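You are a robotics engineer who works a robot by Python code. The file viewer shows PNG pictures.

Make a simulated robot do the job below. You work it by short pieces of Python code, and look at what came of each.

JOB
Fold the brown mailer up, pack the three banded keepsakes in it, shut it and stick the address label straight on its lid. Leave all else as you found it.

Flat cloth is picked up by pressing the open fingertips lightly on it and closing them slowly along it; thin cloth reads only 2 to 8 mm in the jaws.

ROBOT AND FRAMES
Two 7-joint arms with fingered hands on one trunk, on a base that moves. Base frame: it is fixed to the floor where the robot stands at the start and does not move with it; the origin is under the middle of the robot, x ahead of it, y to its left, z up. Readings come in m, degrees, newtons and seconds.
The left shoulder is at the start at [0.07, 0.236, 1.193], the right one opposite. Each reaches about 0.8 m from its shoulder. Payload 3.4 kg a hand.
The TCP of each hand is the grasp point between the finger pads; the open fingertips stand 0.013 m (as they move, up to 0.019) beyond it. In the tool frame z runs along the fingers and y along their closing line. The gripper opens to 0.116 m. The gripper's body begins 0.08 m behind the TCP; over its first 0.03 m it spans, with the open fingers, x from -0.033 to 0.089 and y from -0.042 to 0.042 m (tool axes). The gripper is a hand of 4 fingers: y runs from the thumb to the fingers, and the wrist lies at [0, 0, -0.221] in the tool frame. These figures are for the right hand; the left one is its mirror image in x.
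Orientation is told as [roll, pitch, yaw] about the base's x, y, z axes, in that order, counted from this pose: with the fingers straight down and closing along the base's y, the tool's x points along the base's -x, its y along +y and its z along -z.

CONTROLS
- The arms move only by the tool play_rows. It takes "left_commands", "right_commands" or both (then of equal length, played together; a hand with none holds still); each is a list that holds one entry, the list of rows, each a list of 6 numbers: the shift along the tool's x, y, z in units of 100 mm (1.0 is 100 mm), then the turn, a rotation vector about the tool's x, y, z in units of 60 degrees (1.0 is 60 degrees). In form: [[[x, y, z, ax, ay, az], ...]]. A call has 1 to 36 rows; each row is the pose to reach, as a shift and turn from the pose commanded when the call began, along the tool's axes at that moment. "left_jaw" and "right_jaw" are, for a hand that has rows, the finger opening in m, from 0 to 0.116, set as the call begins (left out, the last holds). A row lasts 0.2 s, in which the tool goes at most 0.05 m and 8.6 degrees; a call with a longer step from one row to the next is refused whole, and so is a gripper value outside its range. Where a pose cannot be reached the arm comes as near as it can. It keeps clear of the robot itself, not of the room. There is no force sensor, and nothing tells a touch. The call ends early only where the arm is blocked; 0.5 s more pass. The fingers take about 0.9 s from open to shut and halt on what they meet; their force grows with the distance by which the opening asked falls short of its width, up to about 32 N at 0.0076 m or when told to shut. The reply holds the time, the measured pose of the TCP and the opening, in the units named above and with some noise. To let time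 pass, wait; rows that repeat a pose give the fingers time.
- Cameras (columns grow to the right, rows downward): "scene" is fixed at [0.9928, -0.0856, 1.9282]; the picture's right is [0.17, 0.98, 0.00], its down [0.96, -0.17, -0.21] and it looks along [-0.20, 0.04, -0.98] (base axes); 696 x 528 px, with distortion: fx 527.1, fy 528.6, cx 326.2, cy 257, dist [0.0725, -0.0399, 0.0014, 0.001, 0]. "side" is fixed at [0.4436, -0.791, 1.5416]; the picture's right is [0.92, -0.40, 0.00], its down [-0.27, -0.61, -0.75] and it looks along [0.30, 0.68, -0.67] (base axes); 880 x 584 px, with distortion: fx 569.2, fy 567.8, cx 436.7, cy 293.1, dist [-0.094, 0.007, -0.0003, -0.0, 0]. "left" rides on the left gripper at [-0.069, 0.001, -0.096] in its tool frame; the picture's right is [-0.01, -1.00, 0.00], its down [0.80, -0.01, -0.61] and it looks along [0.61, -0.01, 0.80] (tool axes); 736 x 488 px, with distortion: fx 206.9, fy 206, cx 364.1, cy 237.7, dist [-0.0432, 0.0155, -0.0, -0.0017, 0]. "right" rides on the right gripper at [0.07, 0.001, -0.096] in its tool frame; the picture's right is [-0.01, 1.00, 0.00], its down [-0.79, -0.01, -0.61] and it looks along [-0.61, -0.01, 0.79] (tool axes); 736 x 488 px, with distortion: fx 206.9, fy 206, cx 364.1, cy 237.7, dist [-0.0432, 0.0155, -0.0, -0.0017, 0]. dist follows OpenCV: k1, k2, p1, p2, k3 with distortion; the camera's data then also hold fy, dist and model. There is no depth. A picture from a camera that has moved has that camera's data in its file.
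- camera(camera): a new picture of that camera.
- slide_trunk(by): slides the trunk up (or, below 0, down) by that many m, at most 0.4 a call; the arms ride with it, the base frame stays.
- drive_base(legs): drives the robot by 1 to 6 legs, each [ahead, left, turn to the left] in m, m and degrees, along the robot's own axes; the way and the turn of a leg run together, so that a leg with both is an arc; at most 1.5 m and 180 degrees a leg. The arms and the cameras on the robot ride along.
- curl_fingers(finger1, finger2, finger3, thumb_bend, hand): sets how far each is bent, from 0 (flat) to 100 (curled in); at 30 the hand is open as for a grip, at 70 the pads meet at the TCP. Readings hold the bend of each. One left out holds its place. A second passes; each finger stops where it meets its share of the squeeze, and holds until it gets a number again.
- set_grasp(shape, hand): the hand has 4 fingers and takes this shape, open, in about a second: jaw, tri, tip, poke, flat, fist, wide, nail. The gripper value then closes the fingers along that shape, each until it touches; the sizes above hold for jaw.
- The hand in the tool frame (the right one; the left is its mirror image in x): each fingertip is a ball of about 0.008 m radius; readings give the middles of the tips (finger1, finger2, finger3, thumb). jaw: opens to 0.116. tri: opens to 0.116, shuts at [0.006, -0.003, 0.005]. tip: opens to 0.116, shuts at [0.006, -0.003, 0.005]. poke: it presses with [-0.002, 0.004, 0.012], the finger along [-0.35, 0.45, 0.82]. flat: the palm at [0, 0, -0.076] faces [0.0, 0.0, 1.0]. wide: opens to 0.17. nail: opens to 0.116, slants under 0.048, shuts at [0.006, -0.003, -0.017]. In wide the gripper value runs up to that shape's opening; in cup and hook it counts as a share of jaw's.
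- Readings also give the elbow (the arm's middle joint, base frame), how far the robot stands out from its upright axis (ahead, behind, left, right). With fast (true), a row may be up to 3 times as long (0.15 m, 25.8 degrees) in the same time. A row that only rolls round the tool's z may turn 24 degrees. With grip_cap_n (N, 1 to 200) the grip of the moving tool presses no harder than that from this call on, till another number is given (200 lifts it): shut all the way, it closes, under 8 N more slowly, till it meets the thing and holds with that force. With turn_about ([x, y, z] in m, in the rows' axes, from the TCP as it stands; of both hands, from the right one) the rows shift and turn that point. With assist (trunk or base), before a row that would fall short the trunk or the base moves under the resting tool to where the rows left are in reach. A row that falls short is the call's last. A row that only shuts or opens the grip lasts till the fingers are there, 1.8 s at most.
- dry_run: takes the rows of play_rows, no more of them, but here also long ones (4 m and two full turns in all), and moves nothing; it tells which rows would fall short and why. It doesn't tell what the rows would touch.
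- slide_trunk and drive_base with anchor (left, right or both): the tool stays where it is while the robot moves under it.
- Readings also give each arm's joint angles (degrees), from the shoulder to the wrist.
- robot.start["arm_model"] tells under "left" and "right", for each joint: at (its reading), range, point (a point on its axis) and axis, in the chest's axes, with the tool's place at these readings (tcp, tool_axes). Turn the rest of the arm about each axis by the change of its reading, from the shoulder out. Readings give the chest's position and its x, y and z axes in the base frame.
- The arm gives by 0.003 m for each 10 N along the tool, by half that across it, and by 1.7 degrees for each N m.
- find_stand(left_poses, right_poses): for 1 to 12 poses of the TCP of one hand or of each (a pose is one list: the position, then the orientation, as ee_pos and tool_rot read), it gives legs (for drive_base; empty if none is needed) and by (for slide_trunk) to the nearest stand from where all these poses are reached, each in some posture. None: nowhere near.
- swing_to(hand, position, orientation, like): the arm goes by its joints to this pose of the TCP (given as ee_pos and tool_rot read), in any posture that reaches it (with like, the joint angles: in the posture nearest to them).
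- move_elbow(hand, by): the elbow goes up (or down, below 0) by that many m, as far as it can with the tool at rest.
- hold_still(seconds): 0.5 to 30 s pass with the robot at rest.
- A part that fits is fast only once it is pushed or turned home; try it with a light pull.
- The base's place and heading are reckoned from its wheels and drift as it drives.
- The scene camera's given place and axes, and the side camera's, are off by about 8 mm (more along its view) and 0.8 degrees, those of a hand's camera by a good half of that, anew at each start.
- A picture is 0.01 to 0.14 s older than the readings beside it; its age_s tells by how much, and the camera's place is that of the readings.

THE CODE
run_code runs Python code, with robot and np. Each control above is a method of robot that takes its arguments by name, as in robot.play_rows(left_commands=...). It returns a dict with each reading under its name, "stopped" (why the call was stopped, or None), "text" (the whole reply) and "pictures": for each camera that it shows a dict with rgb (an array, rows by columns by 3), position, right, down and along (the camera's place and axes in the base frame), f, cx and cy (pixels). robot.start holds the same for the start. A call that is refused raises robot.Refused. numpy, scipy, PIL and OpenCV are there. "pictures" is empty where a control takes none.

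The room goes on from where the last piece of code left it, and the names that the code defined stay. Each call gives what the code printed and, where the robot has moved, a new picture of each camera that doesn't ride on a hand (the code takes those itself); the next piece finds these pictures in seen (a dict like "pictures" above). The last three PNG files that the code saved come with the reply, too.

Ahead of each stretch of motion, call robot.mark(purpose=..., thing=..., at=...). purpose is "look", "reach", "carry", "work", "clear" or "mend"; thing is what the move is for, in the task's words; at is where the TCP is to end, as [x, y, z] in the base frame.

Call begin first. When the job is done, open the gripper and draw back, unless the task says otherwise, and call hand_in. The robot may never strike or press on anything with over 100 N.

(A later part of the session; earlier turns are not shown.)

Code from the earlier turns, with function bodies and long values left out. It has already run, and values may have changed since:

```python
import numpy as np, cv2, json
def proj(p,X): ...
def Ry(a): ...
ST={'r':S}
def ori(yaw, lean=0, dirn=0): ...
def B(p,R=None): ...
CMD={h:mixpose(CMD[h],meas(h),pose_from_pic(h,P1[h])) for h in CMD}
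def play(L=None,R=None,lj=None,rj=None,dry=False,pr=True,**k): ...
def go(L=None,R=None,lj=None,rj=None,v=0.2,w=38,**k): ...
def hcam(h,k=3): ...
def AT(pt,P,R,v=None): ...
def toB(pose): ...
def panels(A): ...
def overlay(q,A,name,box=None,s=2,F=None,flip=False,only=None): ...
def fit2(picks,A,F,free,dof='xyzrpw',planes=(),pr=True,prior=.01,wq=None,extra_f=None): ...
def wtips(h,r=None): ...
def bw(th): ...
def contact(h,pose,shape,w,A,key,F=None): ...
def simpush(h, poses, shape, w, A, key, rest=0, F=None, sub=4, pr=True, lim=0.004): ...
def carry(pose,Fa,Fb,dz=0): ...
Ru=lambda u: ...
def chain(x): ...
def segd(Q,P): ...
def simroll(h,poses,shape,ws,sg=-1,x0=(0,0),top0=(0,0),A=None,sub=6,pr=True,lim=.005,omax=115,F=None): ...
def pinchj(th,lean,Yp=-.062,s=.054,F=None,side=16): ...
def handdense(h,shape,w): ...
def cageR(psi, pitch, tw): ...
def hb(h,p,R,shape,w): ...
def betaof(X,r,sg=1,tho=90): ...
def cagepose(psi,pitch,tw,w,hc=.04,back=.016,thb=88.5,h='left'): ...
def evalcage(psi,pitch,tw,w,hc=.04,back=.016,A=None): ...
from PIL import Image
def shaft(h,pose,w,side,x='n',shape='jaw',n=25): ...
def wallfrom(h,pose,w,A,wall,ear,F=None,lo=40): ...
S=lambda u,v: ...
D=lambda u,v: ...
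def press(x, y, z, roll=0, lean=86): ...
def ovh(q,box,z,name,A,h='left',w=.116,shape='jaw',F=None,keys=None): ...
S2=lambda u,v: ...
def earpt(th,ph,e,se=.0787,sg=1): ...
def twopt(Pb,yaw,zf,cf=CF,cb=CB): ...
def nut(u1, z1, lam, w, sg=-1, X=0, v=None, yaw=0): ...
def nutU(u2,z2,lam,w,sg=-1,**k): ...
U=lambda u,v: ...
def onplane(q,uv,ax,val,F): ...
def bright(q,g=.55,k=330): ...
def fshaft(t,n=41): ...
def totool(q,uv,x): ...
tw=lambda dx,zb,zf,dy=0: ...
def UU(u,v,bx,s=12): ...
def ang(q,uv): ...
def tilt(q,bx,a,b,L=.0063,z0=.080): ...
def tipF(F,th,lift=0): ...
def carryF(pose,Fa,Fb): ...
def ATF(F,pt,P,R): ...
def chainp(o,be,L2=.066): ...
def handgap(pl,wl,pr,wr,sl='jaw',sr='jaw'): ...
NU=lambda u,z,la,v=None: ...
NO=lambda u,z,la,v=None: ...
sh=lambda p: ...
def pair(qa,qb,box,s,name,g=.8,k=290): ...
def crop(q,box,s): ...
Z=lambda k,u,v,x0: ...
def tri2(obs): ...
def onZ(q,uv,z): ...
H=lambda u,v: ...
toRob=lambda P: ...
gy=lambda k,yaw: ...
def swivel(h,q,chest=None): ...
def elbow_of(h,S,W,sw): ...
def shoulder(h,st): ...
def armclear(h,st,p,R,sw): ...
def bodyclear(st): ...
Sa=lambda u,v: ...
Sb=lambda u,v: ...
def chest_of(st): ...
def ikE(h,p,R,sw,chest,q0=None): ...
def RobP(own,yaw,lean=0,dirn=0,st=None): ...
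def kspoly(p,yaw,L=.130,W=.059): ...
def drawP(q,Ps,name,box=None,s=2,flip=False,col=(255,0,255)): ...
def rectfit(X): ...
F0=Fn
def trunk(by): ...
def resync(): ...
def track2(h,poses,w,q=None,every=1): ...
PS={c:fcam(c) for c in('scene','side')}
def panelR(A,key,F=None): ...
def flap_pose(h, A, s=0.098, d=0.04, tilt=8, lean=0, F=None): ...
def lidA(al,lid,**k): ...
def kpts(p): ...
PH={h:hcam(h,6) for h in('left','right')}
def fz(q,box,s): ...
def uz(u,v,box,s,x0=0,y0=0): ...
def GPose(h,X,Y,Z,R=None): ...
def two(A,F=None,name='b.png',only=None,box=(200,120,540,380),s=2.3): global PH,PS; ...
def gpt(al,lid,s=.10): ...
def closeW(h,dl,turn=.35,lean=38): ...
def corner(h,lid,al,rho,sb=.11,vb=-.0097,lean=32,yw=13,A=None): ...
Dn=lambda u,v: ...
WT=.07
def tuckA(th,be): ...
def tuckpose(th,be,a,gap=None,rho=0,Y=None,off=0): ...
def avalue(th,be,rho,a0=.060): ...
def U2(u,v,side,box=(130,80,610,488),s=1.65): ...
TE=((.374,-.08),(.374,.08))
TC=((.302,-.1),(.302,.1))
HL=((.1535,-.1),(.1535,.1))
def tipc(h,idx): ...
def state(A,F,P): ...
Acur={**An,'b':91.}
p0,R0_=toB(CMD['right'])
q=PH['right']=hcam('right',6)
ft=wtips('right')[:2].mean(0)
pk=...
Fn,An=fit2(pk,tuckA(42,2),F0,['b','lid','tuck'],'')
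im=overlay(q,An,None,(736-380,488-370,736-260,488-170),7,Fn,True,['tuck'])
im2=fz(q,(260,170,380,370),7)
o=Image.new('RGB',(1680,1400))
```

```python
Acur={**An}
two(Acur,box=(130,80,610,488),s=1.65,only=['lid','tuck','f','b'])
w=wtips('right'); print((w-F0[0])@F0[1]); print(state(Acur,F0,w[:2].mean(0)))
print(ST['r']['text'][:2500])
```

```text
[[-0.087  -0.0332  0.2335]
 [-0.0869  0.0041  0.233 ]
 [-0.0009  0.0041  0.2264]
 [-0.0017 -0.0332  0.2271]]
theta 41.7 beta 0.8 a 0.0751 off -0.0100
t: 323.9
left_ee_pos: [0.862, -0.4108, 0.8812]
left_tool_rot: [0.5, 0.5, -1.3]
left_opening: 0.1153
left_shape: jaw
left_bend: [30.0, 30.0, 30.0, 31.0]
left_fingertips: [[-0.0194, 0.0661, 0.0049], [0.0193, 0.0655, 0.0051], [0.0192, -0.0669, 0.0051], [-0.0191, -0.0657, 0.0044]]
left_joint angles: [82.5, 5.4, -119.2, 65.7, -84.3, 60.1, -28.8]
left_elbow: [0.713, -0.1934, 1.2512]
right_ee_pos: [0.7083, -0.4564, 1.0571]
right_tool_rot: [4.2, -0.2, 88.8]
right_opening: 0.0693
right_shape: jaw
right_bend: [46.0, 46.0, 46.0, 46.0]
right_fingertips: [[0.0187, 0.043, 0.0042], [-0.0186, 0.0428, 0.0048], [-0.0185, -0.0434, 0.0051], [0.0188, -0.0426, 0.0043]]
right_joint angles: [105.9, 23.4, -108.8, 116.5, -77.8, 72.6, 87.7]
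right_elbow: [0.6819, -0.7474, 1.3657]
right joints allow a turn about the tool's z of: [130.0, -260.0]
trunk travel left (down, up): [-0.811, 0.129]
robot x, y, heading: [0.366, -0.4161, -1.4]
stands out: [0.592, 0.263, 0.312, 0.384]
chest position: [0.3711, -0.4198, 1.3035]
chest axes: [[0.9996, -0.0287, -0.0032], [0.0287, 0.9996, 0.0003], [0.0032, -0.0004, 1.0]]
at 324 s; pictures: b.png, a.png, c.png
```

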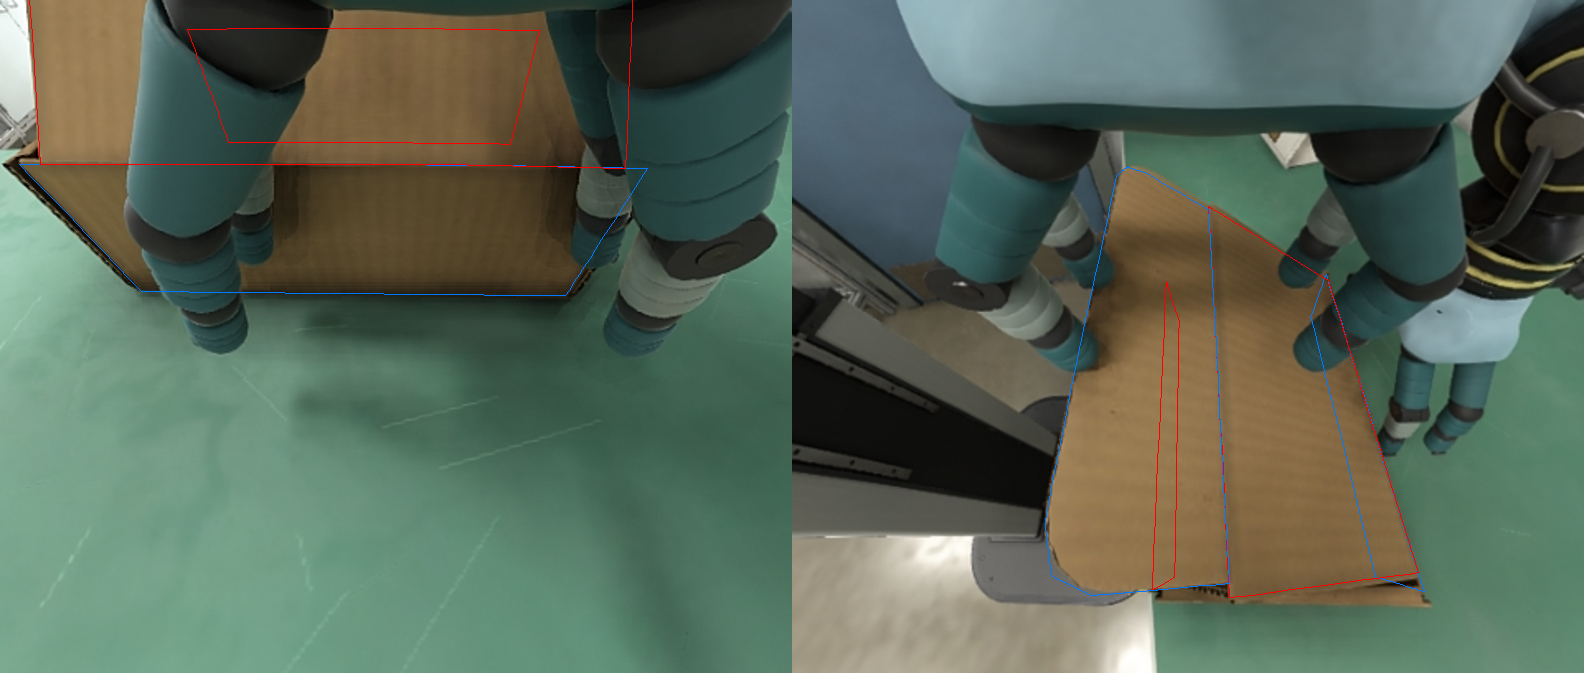

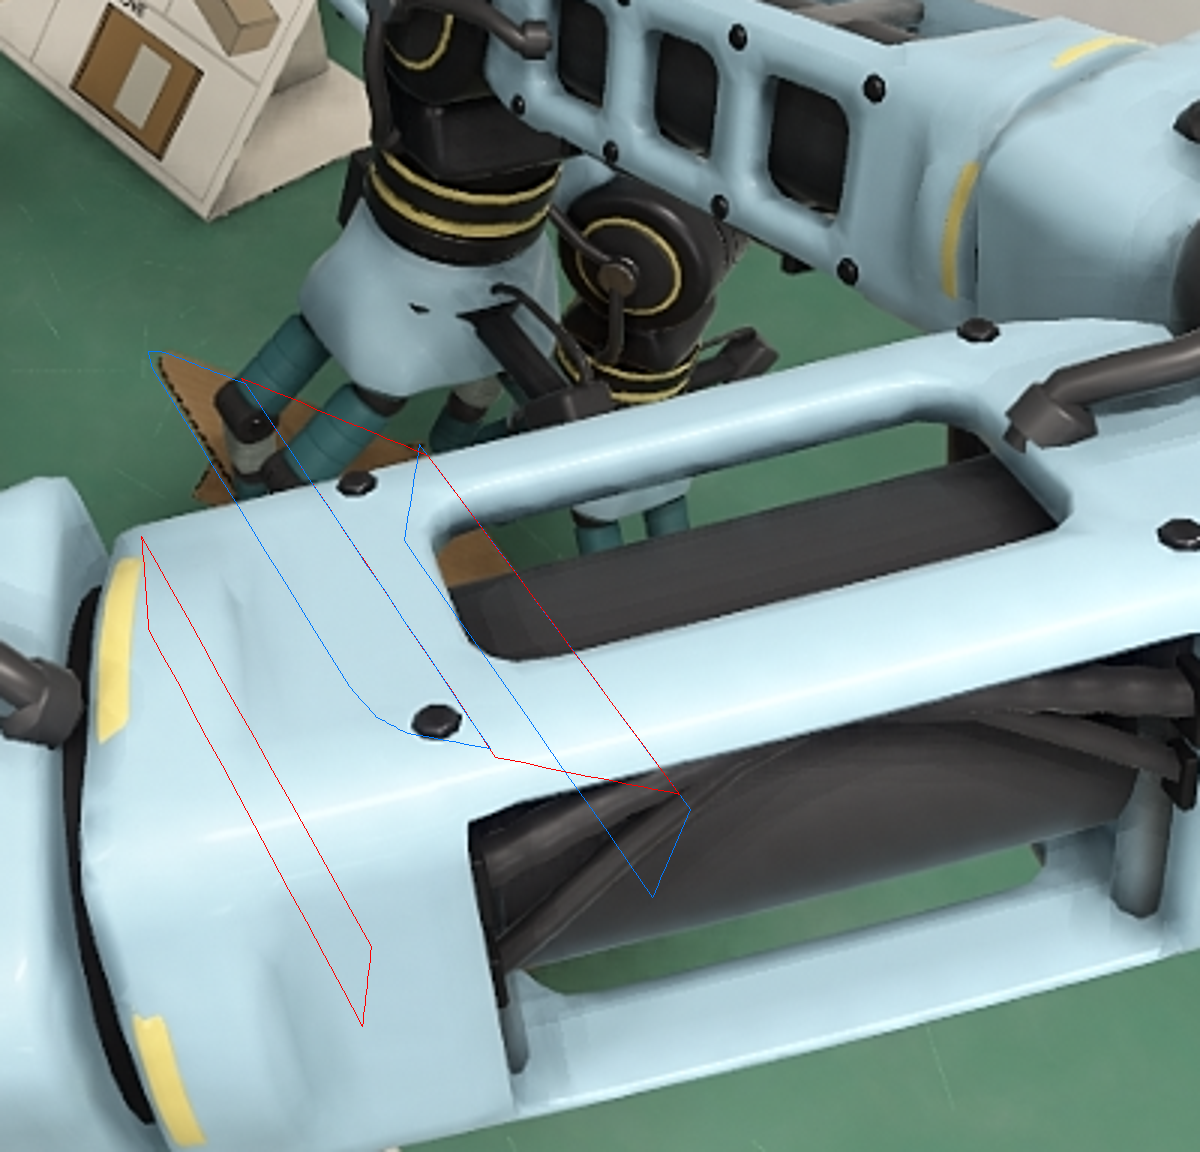

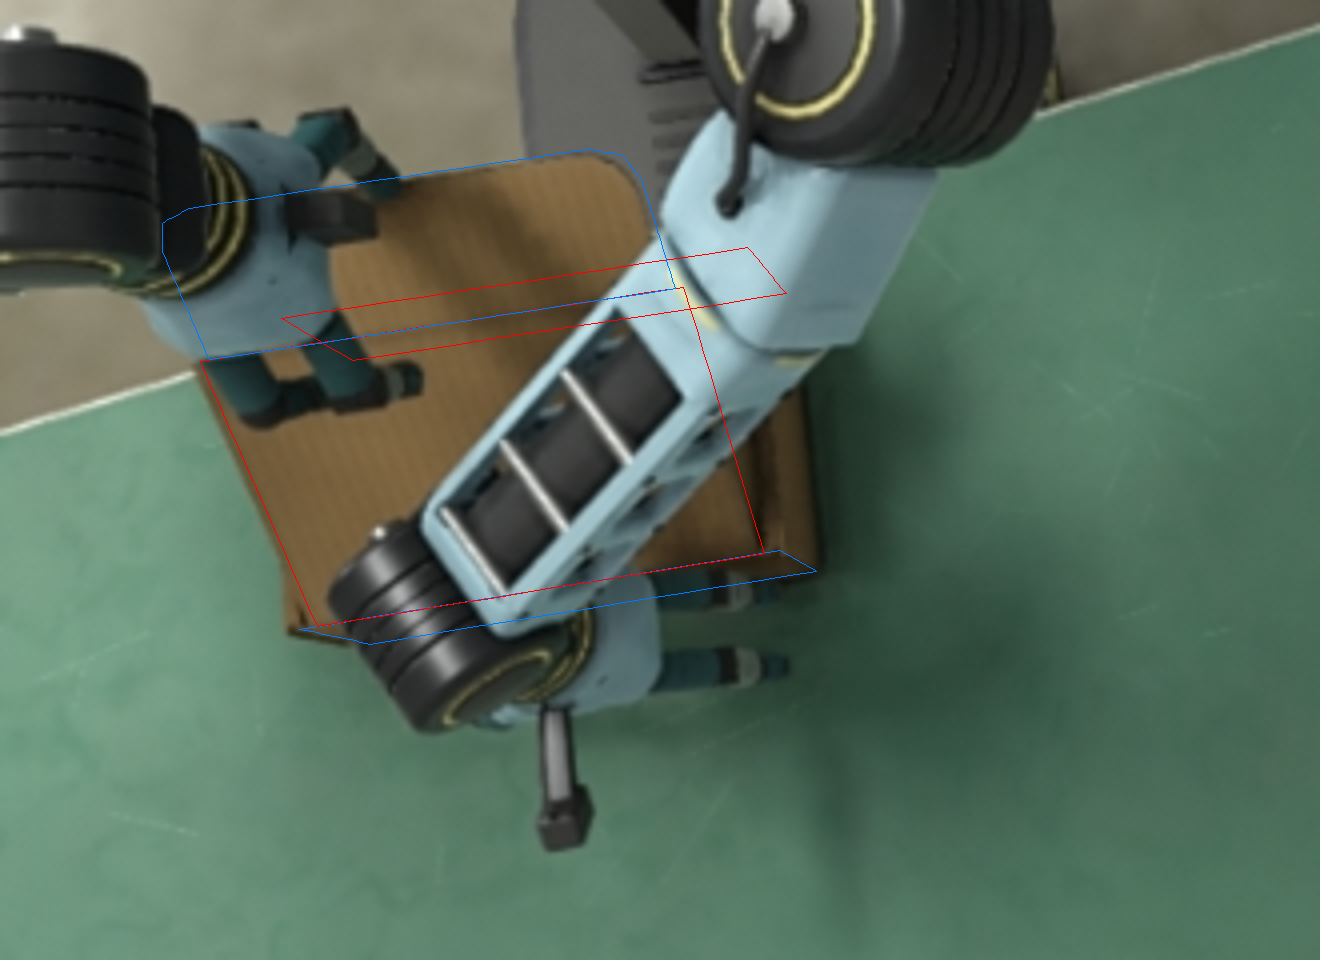

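```python
Hh=np.array([.0745,.078]); tf=np.array([0,WT/2+.008,.005])
pc,Rc=toB(CMD['right']); bc=pc+Rc@tf; bm=((wtips('right')[:2].mean(0))-F0[0])@F0[1]
d=bc[[0,2]]-Hh; r0=np.hypot(*d); p0=np.degrees(np.arctan2(d[1],-d[0])); print(bc,bm,r0,p0)
def ballpose(r,pol,rho,Y=None):
    P=np.array([Hh[0]-r*np.cos(np.radians(pol)),bc[1] if Y is None else Y,Hh[1]+r*np.sin(np.radians(pol))])
    return AT(tf,P,Ry(-rho)@ori(90))
n=10; rows=[]
for i in range(1,n+1):
    s=i/n
    rows.append(ballpose(r0-np.interp(s,[0,.55,.8,1],[0,.001,.003,.0058]),p0-13*s,np.interp(s,[0,.7,1],[-4,11,15])))
for p,R in rows[::3]:
    w=p+R@[0,0,-.221]; print(((p-F0[0])@F0[1]).round(4),'wrist own x',round(w[0]-.366,3))
play(R=rows,dry=True)
```

```text
[-0.0875 -0.0175  0.2354] [-0.0869 -0.0145  0.2333] 0.22591644529677188 44.17827510137863
[-0.0478 -0.0175  0.2352] wrist own x 0.345
[-0.0581 -0.0175  0.2281] wrist own x 0.31
[-0.0673 -0.0175  0.2197] wrist own x 0.277
[-0.0736 -0.0175  0.2079] wrist own x 0.255
10 rows: every row is in reach
right fingertips at the last pose, as now bent (base frame): [[0.638, -0.475, 1.013], [0.639, -0.437, 1.012], [0.722, -0.439, 1.034], [0.721, -0.477, 1.034]]
at 324 s; pictures: scene, side
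```

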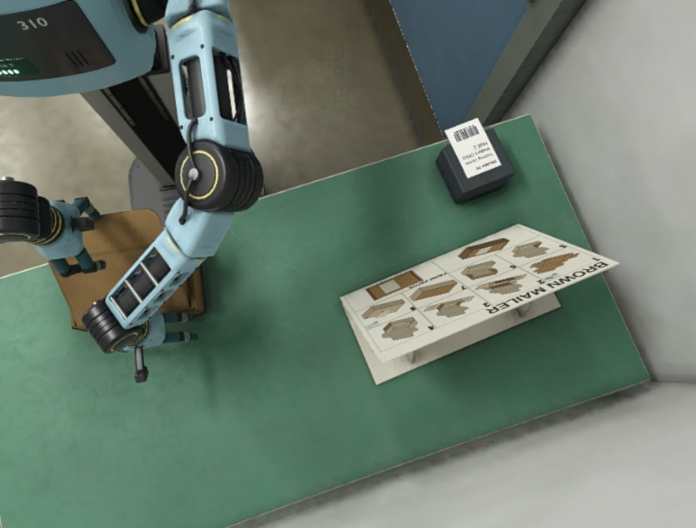

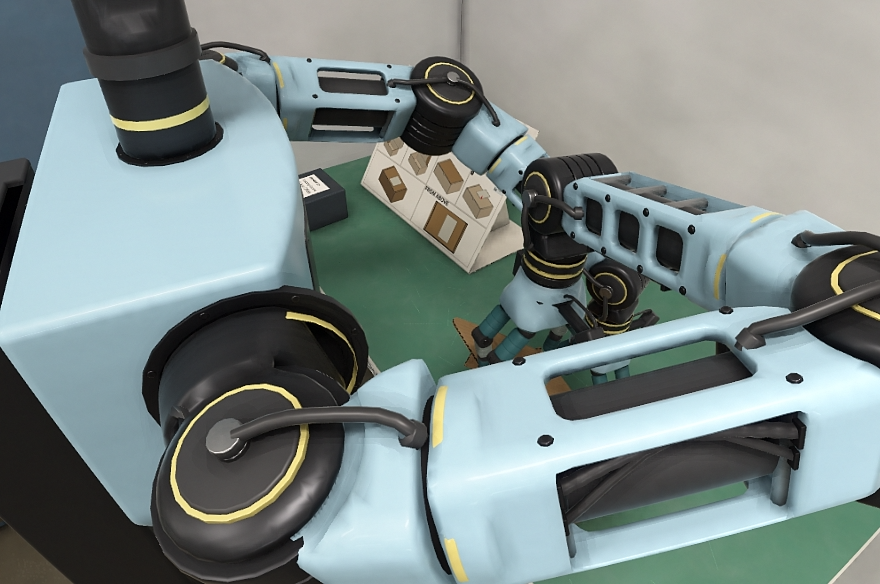

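```python
robot.mark(purpose='work',thing="brown mailer's tuck flap",at=rows[-1][0].round(3).tolist())
play(R=rows)
w=wtips('right'); print(((w-F0[0])@F0[1]).round(4))
Ag=tuckA(36.8,25)
two(Ag,box=(130,80,610,488),s=1.65,only=['lid','tuck','b']); print(state(Ag,F0,w[:2].mean(0)))
```

```text
left B [0.1086 0.0336 0.0562] err mm [-1.9  1.6 -1.3] rot [ 0.5  0.4 -0.1] open 0.1153 q [  82.    5. -119.   65.  -84.   60.  -29.]
right B [-0.0722 -0.0154  0.2061] err mm [ 1.4  2.1 -1.8] rot [ 0.1  0.4 -0.2] open 0.0696 q [ 110.   17. -116.  133. -104.   69.  118.]
t 326.5 stopped None
[[-0.1136 -0.0352  0.1893]
 [-0.1127  0.0036  0.1896]
 [-0.0289  0.003   0.2121]
 [-0.03   -0.0343  0.2126]]
Traceback (most recent call last):
  File "code240", line 5, in <module>
    two(Ag,box=(130,80,610,488),s=1.65,only=['lid','tuck','b']); print(state(Ag,F0,w[:2].mean(0)))
    ~~~^^^^^^^^^^^^^^^^^^^^^^^^^^^^^^^^^^^^^^^^^^^^^^^^^^^^^^^^
  File "code217", line 13, in two
    PH={h:hcam(h) for h in('left','right')}; PS={c:fcam(c) for c in('scene','side')}; F=F or F0
          ~~~~^^^
  File "code13", line 42, in hcam
    p=avg(h,k); pose=mixpose(meas(h),pose_from_pic(h,p)); q=place(HC[h],*pose); q['rgb']=p['rgb']; q['pose']=pose; return q
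                                     ~~~~~~~~~~~~~^^^^^
  File "code12", line 21, in pose_from_pic
    R=Rc(pic).T@Rc(HN[h]); U,_,V=np.linalg.svd(R); R=U@V; return np.array(pic['position'])-R@HN[h]['position'],R
      ~~^^^^^
TypeError: 'numpy.ndarray' object is not callable
at 326 s; pictures: scene, side
```

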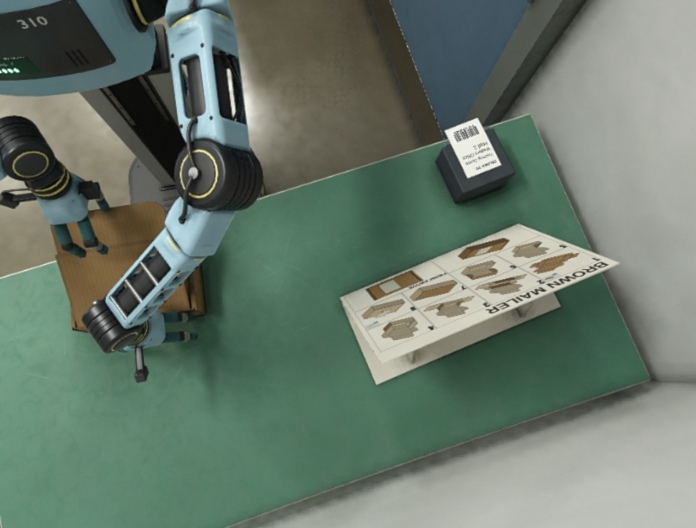

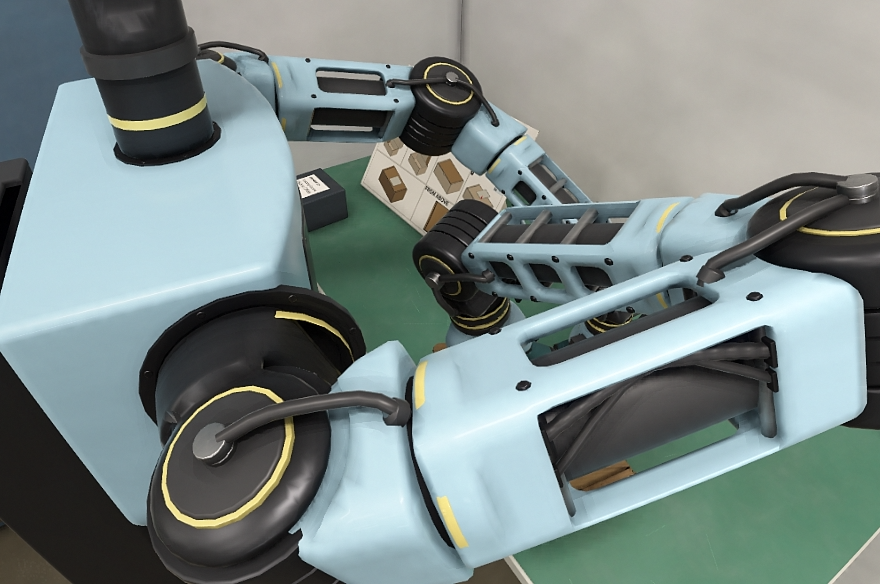

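```python
Rc=lambda q: np.array([q['right'],q['down'],q['along']],float)
import types, dis
used={}
def gl(code):
    s=set(i.argval for i in dis.get_instructions(code) if i.opname=='LOAD_GLOBAL')
    for c in code.co_consts:
        if isinstance(c,types.CodeType): s|=gl(c)
    return s
for k_,v_ in list(globals().items()):
    if isinstance(v_,types.FunctionType):
        for g_ in gl(v_.__code__): used.setdefault(g_,[]).append(k_)
import builtins
print(sorted(k for k in used if not hasattr(builtins,k)))
print({k:used[k] for k in ['Hh','tf','pc','bc','bm','d','r0','p0','n','rows','w','p','R','s','i','Rc','Ag'] if k in used})
two(Ag,box=(130,80,610,488),s=1.65,only=['lid','tuck','b']); print(state(Ag,F0,wtips('right')[:2].mean(0)))
```

```text
['A0', 'AM', 'AT', 'Acur', 'At', 'B', 'BF', 'BK', 'CARD', 'CBn', 'CFn', 'CMD', 'EXTRA', 'F0', 'F00', 'FD_METHODS', 'FE', 'FIX', 'Fn', 'Ft', 'G', 'GA', 'GP', 'HC', 'HG', 'HIST', 'HN', 'Hh', 'I3', 'Image', 'ImageDraw', 'KB', 'KS', 'Kd', 'L1', 'L2', 'LID', 'MapWrapper', 'MemoizeJac', 'NT', 'ODO', 'OFF', 'OG', 'P0', 'PH', 'PI', 'PN', 'PS', 'PchipInterpolator', 'R0', 'REF', 'RG', 'Rc', 'Rot', 'Rx', 'Ry', 'Rz', 'SIL', 'SS', 'ST', 'Slerp', 'TD', 'TIP', 'TN', 'UU', 'VIEWS', 'W0', 'W1', 'WB', 'WJ', 'WT', 'YT', 'ZT', 'ZTAB', '_Patch_Callback_Equal_Variables', '_Remove_From_Func', '_add_to_array', '_minimize_bfgs', '_minimize_cg', '_minimize_cobyla', '_minimize_cobyqa', '_minimize_dogleg', '_minimize_lbfgsb', '_minimize_neldermead', '_minimize_newtoncg', '_minimize_powell', '_minimize_slsqp', '_minimize_tnc', '_minimize_trust_krylov', '_minimize_trust_ncg', '_minimize_trustregion_constr', '_minimize_trustregion_exact', '_optimize_result_for_equal_bounds', '_remove_from_bounds', '_rtol', '_validate_bounds', '_wrap_callback', '_wrap_nan_raise',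 '_zeros', 'adj', 'ang', 'arcpt', 'avg', 'bc', 'betaof', 'brentq', 'bright', 'bx', 'cageR', 'cagepose', 'cam', 'cb1', 'chain', 'chroma', 'clear', 'cn', 'contact', 'crop', 'cv2', 'dis', 'elbow_of', 'extra', 'f_al', 'f_lean', 'f_pre', 'f_thf', 'f_thl', 'f_u', 'fcam', 'fk', 'forkR', 'forkpose', 'gl', 'h0', 'handdense', 'handpts', 'hb', 'hcam', 'hinge', 'hworld', 'ik', 'inside', 'inspect', 'least_squares', 'lidframe', 'look', 'match', 'meas', 'minimize', 'mixF', 'mixpose', 'mpt', 'np', 'nut', 'nutU', 'onz', 'operator', 'ori', 'overlay', 'panelR', 'panels', 'patch', 'pinchf', 'place', 'play', 'polydist', 'polys', 'pose_from_pic', 'proj', 'ray', 'results_c', 'robot', 'rows_of', 'rpy2R', 'sample', 'segd', 'shaft', 'shoulder', 'sl', 'standardize_bounds', 'standardize_constraints', 'swivel', 'tf', 'th0', 'tip_of', 'toB', 'tuckA', 'twopt', 'types', 'upd', 'warn', 'wtips', 'x0', 'y0', 'zp']
{'Hh': ['ballpose'], 'tf': ['ballpose'], 'bc': ['ballpose'], 'Rc': ['proj', 'ray', 'pose_from_pic', 'overlay']}
theta 36.8 beta 25.0 a 0.0716 off -0.0082
at 326 s; pictures: b.png, a.png, c.png
```

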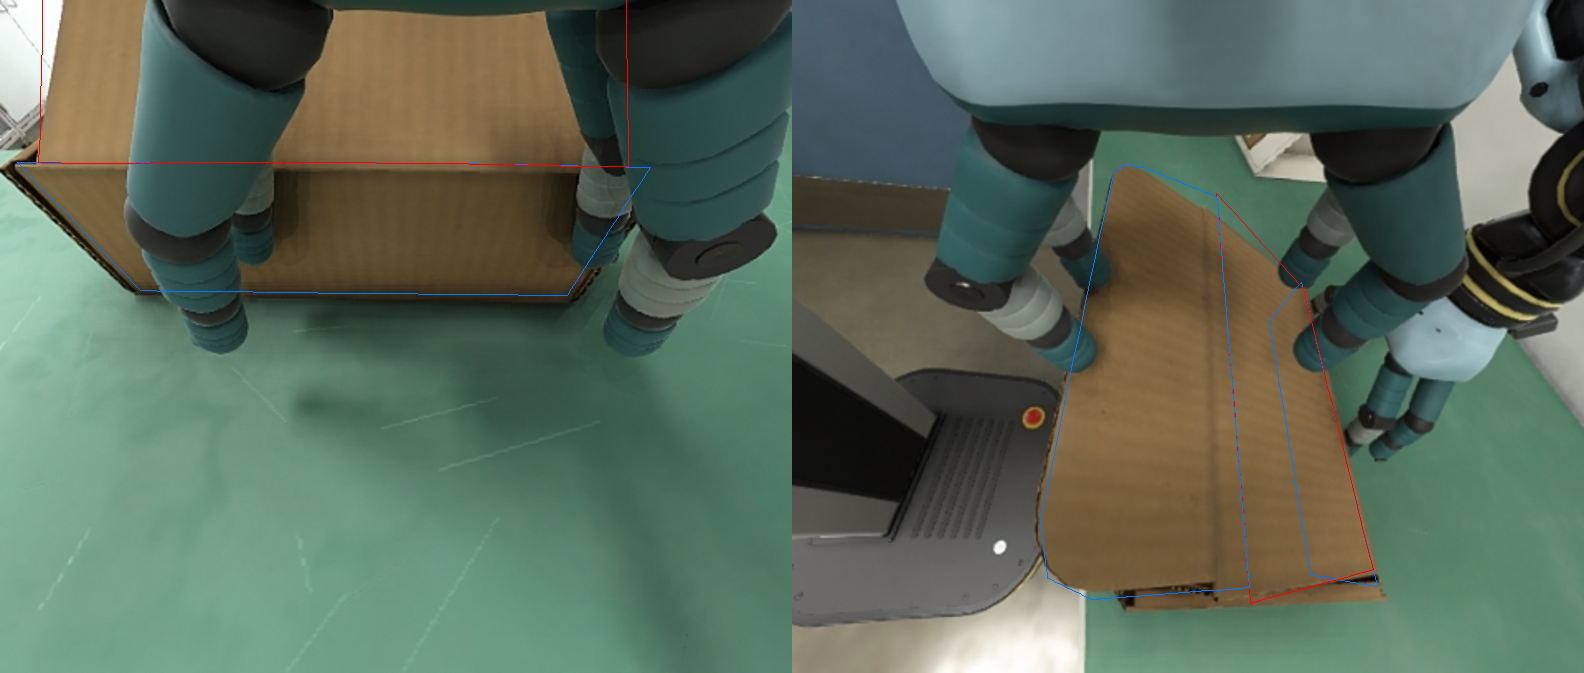

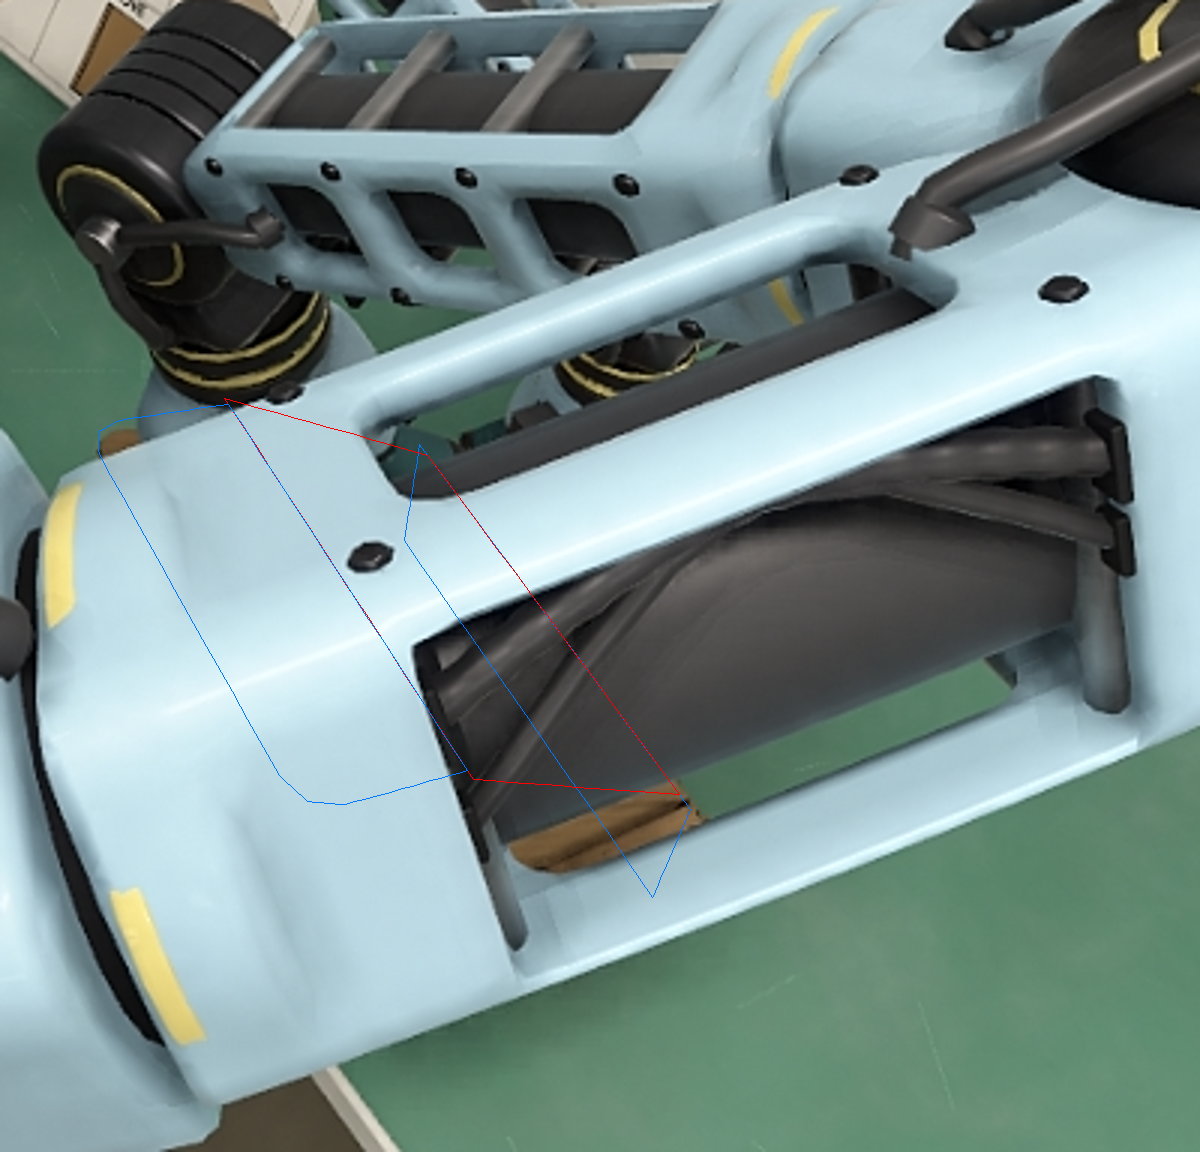

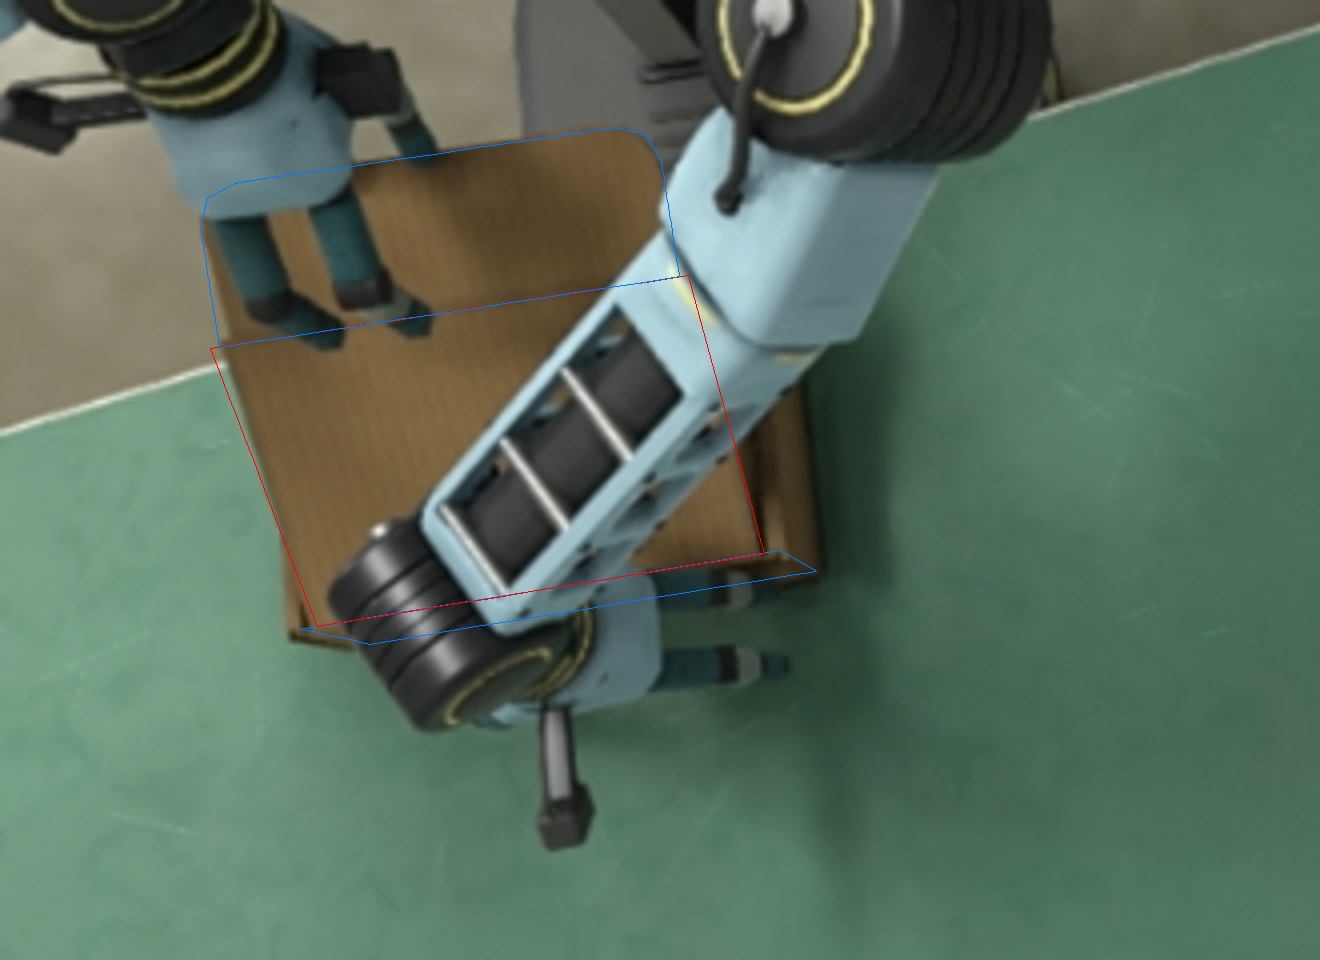

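```python
def zoom(q,box,s,name,flip=True):
    im=Image.fromarray(np.asarray(q['rgb']).astype(np.uint8))
    if flip: im=im.rotate(180)
    im=im.crop(box).resize((int((box[2]-box[0])*s),int((box[3]-box[1])*s)),Image.BICUBIC); im.save(name); return im
zoom(PH['right'],(250,160,530,470),4,'a.png'); zoom(PH['left'],(120,80,560,300),3.5,'b.png')
```

```text
at 326 s; pictures: a.png, b.png
```

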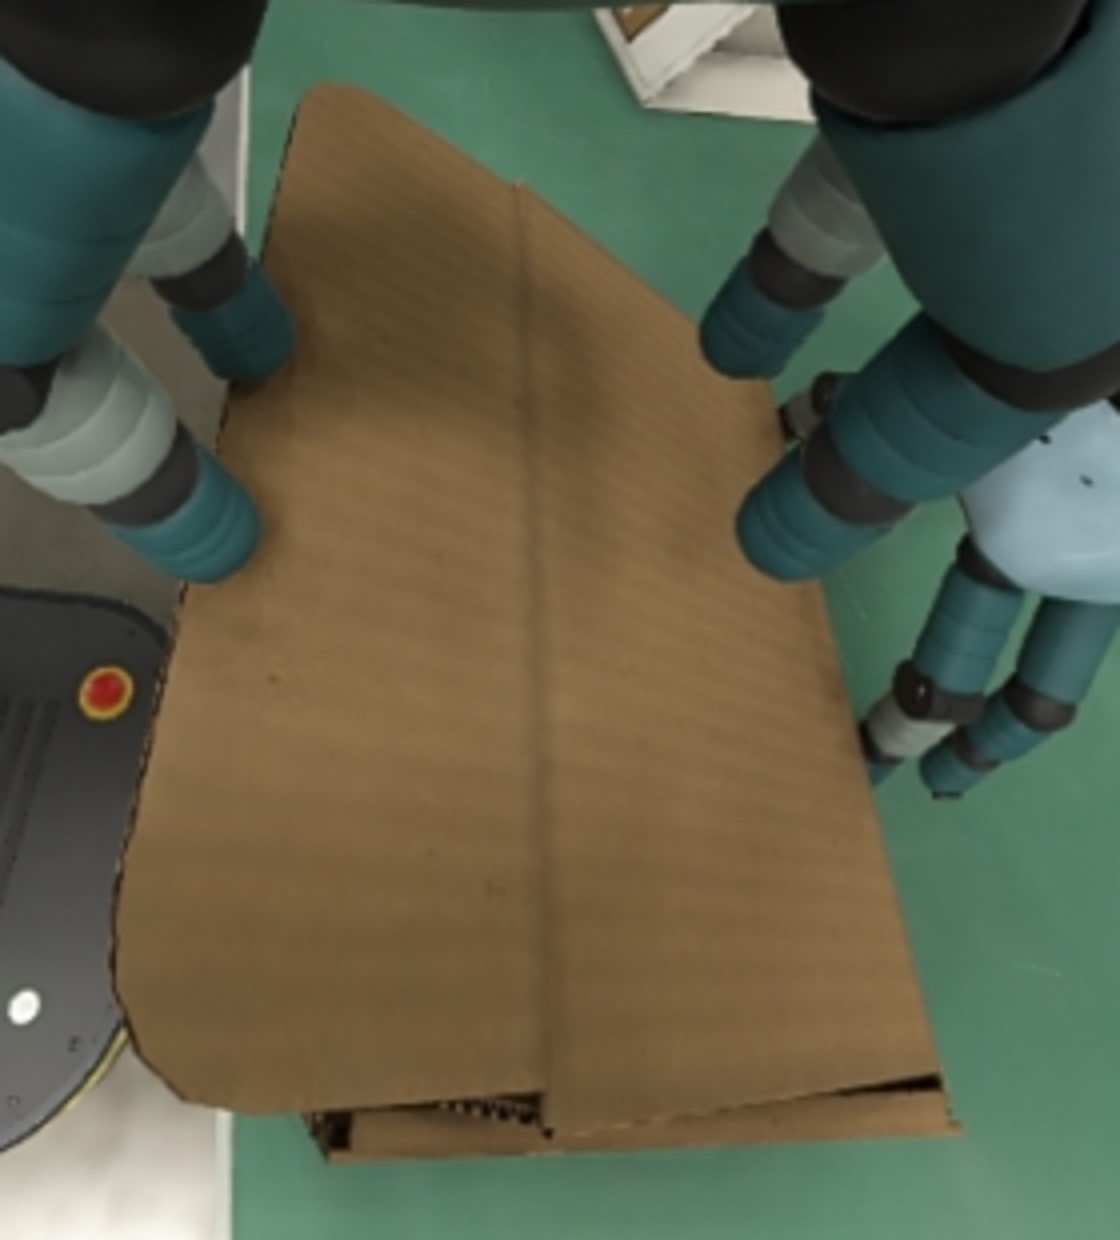

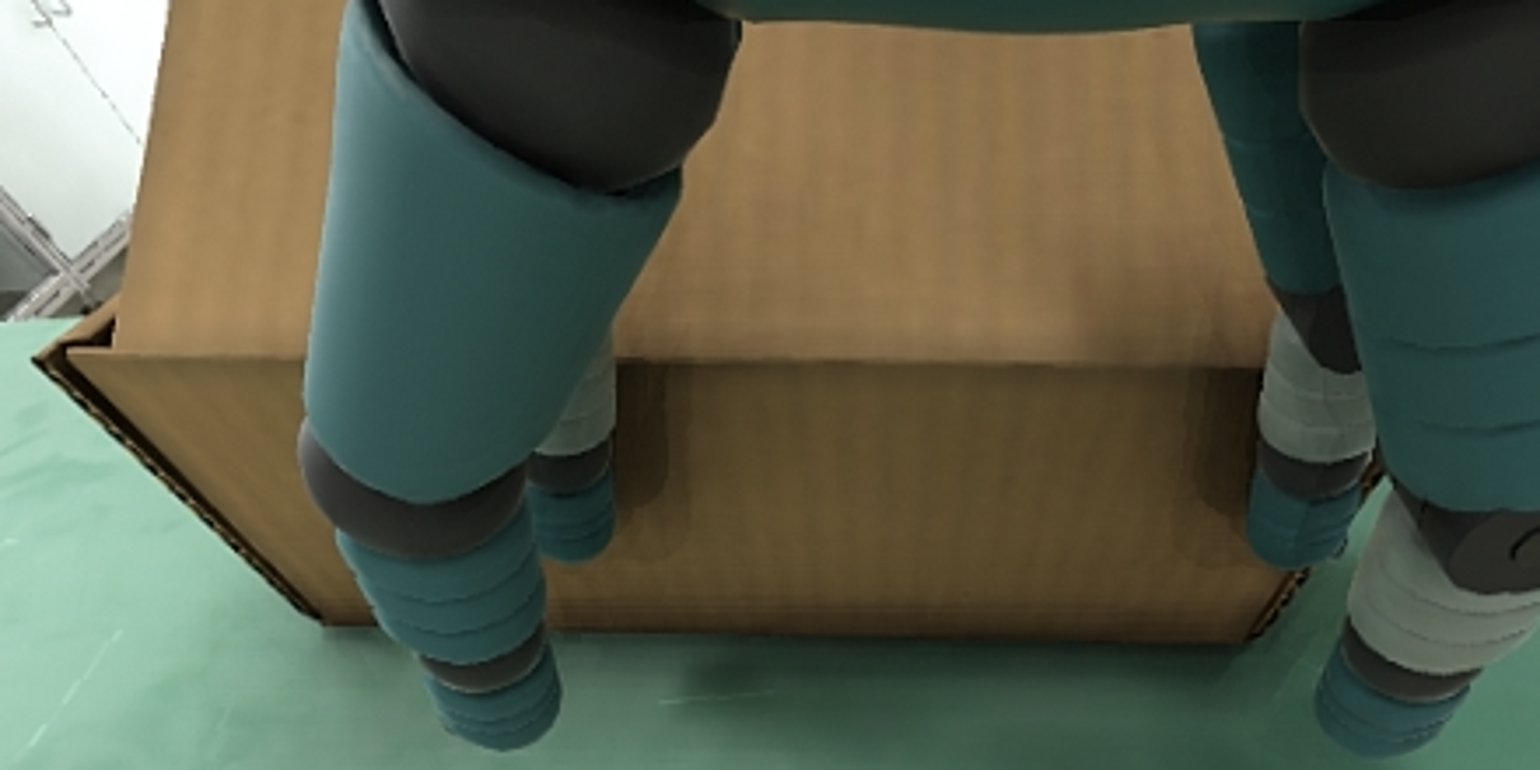

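```python
def Z(u,v,box,s): return (735.5-(box[0]+(u+.5)/s),487.5-(box[1]+(v+.5)/s))
zr=lambda u,v:Z(u,v,(250,160),4); zl=lambda u,v:Z(u,v,(120,80),3.5)
qr,ql=PH['right'],PH['left']; t_=-.002
picks=[(qr,zr(520,184),'lid',(.302,.107),t_),(qr,zr(552,1137),'lid',(.302,-.107),t_),(qr,zr(940,1073),'lid',(.1535,-.107),t_),
 (qr,zr(285,160),'tuck',TE,t_),(qr,zr(160,700),'tuck',TE,t_),(qr,zr(125,860),'tuck',TE,t_),(qr,zr(535,620),'tuck',TC,t_),
 (qr,zr(400,1106),'tuck',((.302,-.103),(.356,-.103)),t_),(qr,zr(430,130),'tuck',((.302,.103),(.356,.103)),t_),
 (ql,zl(112,347),'lid',(.1535,.107),t_),(ql,zl(168,10),'lid',((.1535,.107),(.302,.107)),t_),(ql,zl(325,624),'b',(.0757,.115),t_),(ql,zl(1246,642),'b',(.0757,-.115),t_)]
F1,A1=fit2(picks,tuckA(33,10),F0,['b','lid','tuck'],dof='xyw'); print((F1[0]-F0[0])@F0[1])
print(state(A1,F1,wtips('right')[:2].mean(0)))
F2,A2=fit2(picks,tuckA(33,10),F0,['b','lid','tuck'],dof='xyzw'); print(state(A2,F2,wtips('right')[:2].mean(0)))
print(((wtips('left')-F1[0])@F1[1]).round(4))
```

```text
pose [ 0.7487 -0.4442  0.8225] [ 0.    0.   -1.65] {'b': 87.0, 'lid': 62.8, 'tuck': 3.6} res [  1.3   1.    0.7   0.4   0.    0.1   0.7   2.3   0.5 359.6 169.2 258.2 261.7] []
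[-0.0037 -0.0014  0.    ]
theta 30.2 beta 3.6 a 0.0708 off -0.0060
pose [ 0.7088 -0.4431  0.7664] [ 0.    0.   -1.74] {'b': 100.1, 'lid': 18.2, 'tuck': 35.9} res [  0.3   0.6  75.3   0.1   0.1   0.1   0.7   2.1   0.4 304.2 177.6 231.2 219.9] []
theta 61.7 beta 35.9 a 0.0716 off -0.0078
[[ 0.131   0.1021  0.0517]
 [ 0.0923  0.1012  0.0518]
 [ 0.0932 -0.0312  0.0507]
 [ 0.1315 -0.0297  0.0511]]
at 326 s; pictures: none, as the robot has not moved
```

```python
picks=picks[:9]+[(ql,zl(112,347),'lid',(.1535,-.107),t_),(ql,zl(168,10),'lid',((.1535,-.107),(.302,-.107)),t_),(ql,zl(325,624),'b',(.0757,-.115),t_),(ql,zl(1246,642),'b',(.0757,.115),t_)]
F1,A1=fit2(picks,tuckA(33,10),F0,['b','lid','tuck'],dof='xyw'); print((F1[0]-F0[0])@F0[1])
print(state(A1,F1,wtips('right')[:2].mean(0)))
F2,A2=fit2(picks,tuckA(33,10),F0,['b','lid','tuck'],dof='xyzw'); print(state(A2,F2,wtips('right')[:2].mean(0)))
print(((wtips('left')-F1[0])@F1[1]).round(4))
```

```text
pose [ 0.7542 -0.4431  0.8225] [ 0.    0.   -1.66] {'b': 90.7, 'lid': 59.2, 'tuck': 4.1} res [1.7 2.  2.1 0.4 0.1 0.1 0.5 0.4 0.8 5.1 1.7 0.5 1.7] []
[ 0.0017 -0.0002  0.    ]
theta 30.1 beta 4.1 a 0.0711 off -0.0069
pose [ 0.7534 -0.4436  0.8212] [ 0.    0.   -1.76] {'b': 90.6, 'lid': 58.7, 'tuck': 4.8} res [1.3 1.1 1.5 0.2 0.1 0.2 0.4 0.9 0.6 3.3 1.3 0.8 3.3] []
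theta 30.6 beta 4.8 a 0.0712 off -0.0070
[[ 0.1255  0.1008  0.0517]
 [ 0.0868  0.1     0.0518]
 [ 0.0878 -0.0324  0.0507]
 [ 0.1261 -0.031   0.0511]]
at 326 s; pictures: none, as the robot has not moved
```

```python
F0=(F0[0]+F0[1]@[.0016,0,0],F0[1]); Acur={**A1}
pc_,R_=toB(CMD['right']); bc=pc_+R_@tf; bm=((wtips('right')[:2].mean(0))-F0[0])@F0[1]
d=bc[[0,2]]-Hh; r0=np.hypot(*d); p0=np.degrees(np.arctan2(d[1],-d[0])); dm=bm[[0,2]]-Hh; print(bc,bm,r0,p0,np.hypot(*dm))
pol=[-1.3,-2.7,-4.2,-5.5,-6.7,-7.9,-9.1,-10.3,-11.5,-12.7,-13.9,-15]
dr=[.0018,.0036,.0047,.0043,.0033,.0022,.0011,0,-.0012,-.0025,-.0039,-.0053]
rows=[ballpose(r0+a,p0+b,np.interp(i,[-1,2,11],[15,11.5,13])) for i,(a,b) in enumerate(zip(dr,pol))]
for p,R in rows[2::3]:
    w=p+R@[0,0,-.221]; print(((p-F0[0])@F0[1]).round(4),'wrist own x',round(w[0]-.366,3),round(w[2],3))
robot.mark(purpose='work',thing="brown mailer's tuck flap",at=rows[-1][0].round(3).tolist())
play(R=rows)
w=wtips('right'); print(((w-F0[0])@F0[1]).round(4))
Ag=tuckA(25,35)
two(Ag,box=(130,80,610,488),s=1.65,only=['lid','tuck','b']); print(state(Ag,F0,w[:2].mean(0)))
zoom(PH['right'],(250,160,530,470),4,'a.png')
```

```text
[-0.1154 -0.0175  0.192 ] [-0.1147 -0.0158  0.1894] 0.2214868911909734 30.963997891843682 0.21961862607176189
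[-0.0863 -0.0175  0.1933] wrist own x 0.257 1.232
[-0.0903 -0.0175  0.1795] wrist own x 0.251 1.218
[-0.0923 -0.0175  0.1656] wrist own x 0.248 1.204
[-0.0926 -0.0175  0.152 ] wrist own x 0.245 1.19
left B [0.1071 0.0336 0.0562] err mm [-1.8  1.6 -1.3] rot [ 0.5  0.4 -0.1] open 0.1153 q [  82.    5. -119.   65.  -84.   60.  -29.]
right B [-0.0935 -0.0158  0.1516] err mm [-0.9  1.7 -0.4] rot [0.3 0.4 0. ] open 0.0703 q [ 102.   12. -123.  131. -113.   66.  123.]
t 329.6 stopped None
[[-0.1355 -0.0332  0.136 ]
 [-0.1346  0.0031  0.1366]
 [-0.05    0.0027  0.1562]
 [-0.051  -0.0346  0.1566]]
theta 25.0 beta 35.0 a 0.0748 off -0.0088
at 330 s; pictures: scene, side, b.png, c.png, a.png
```

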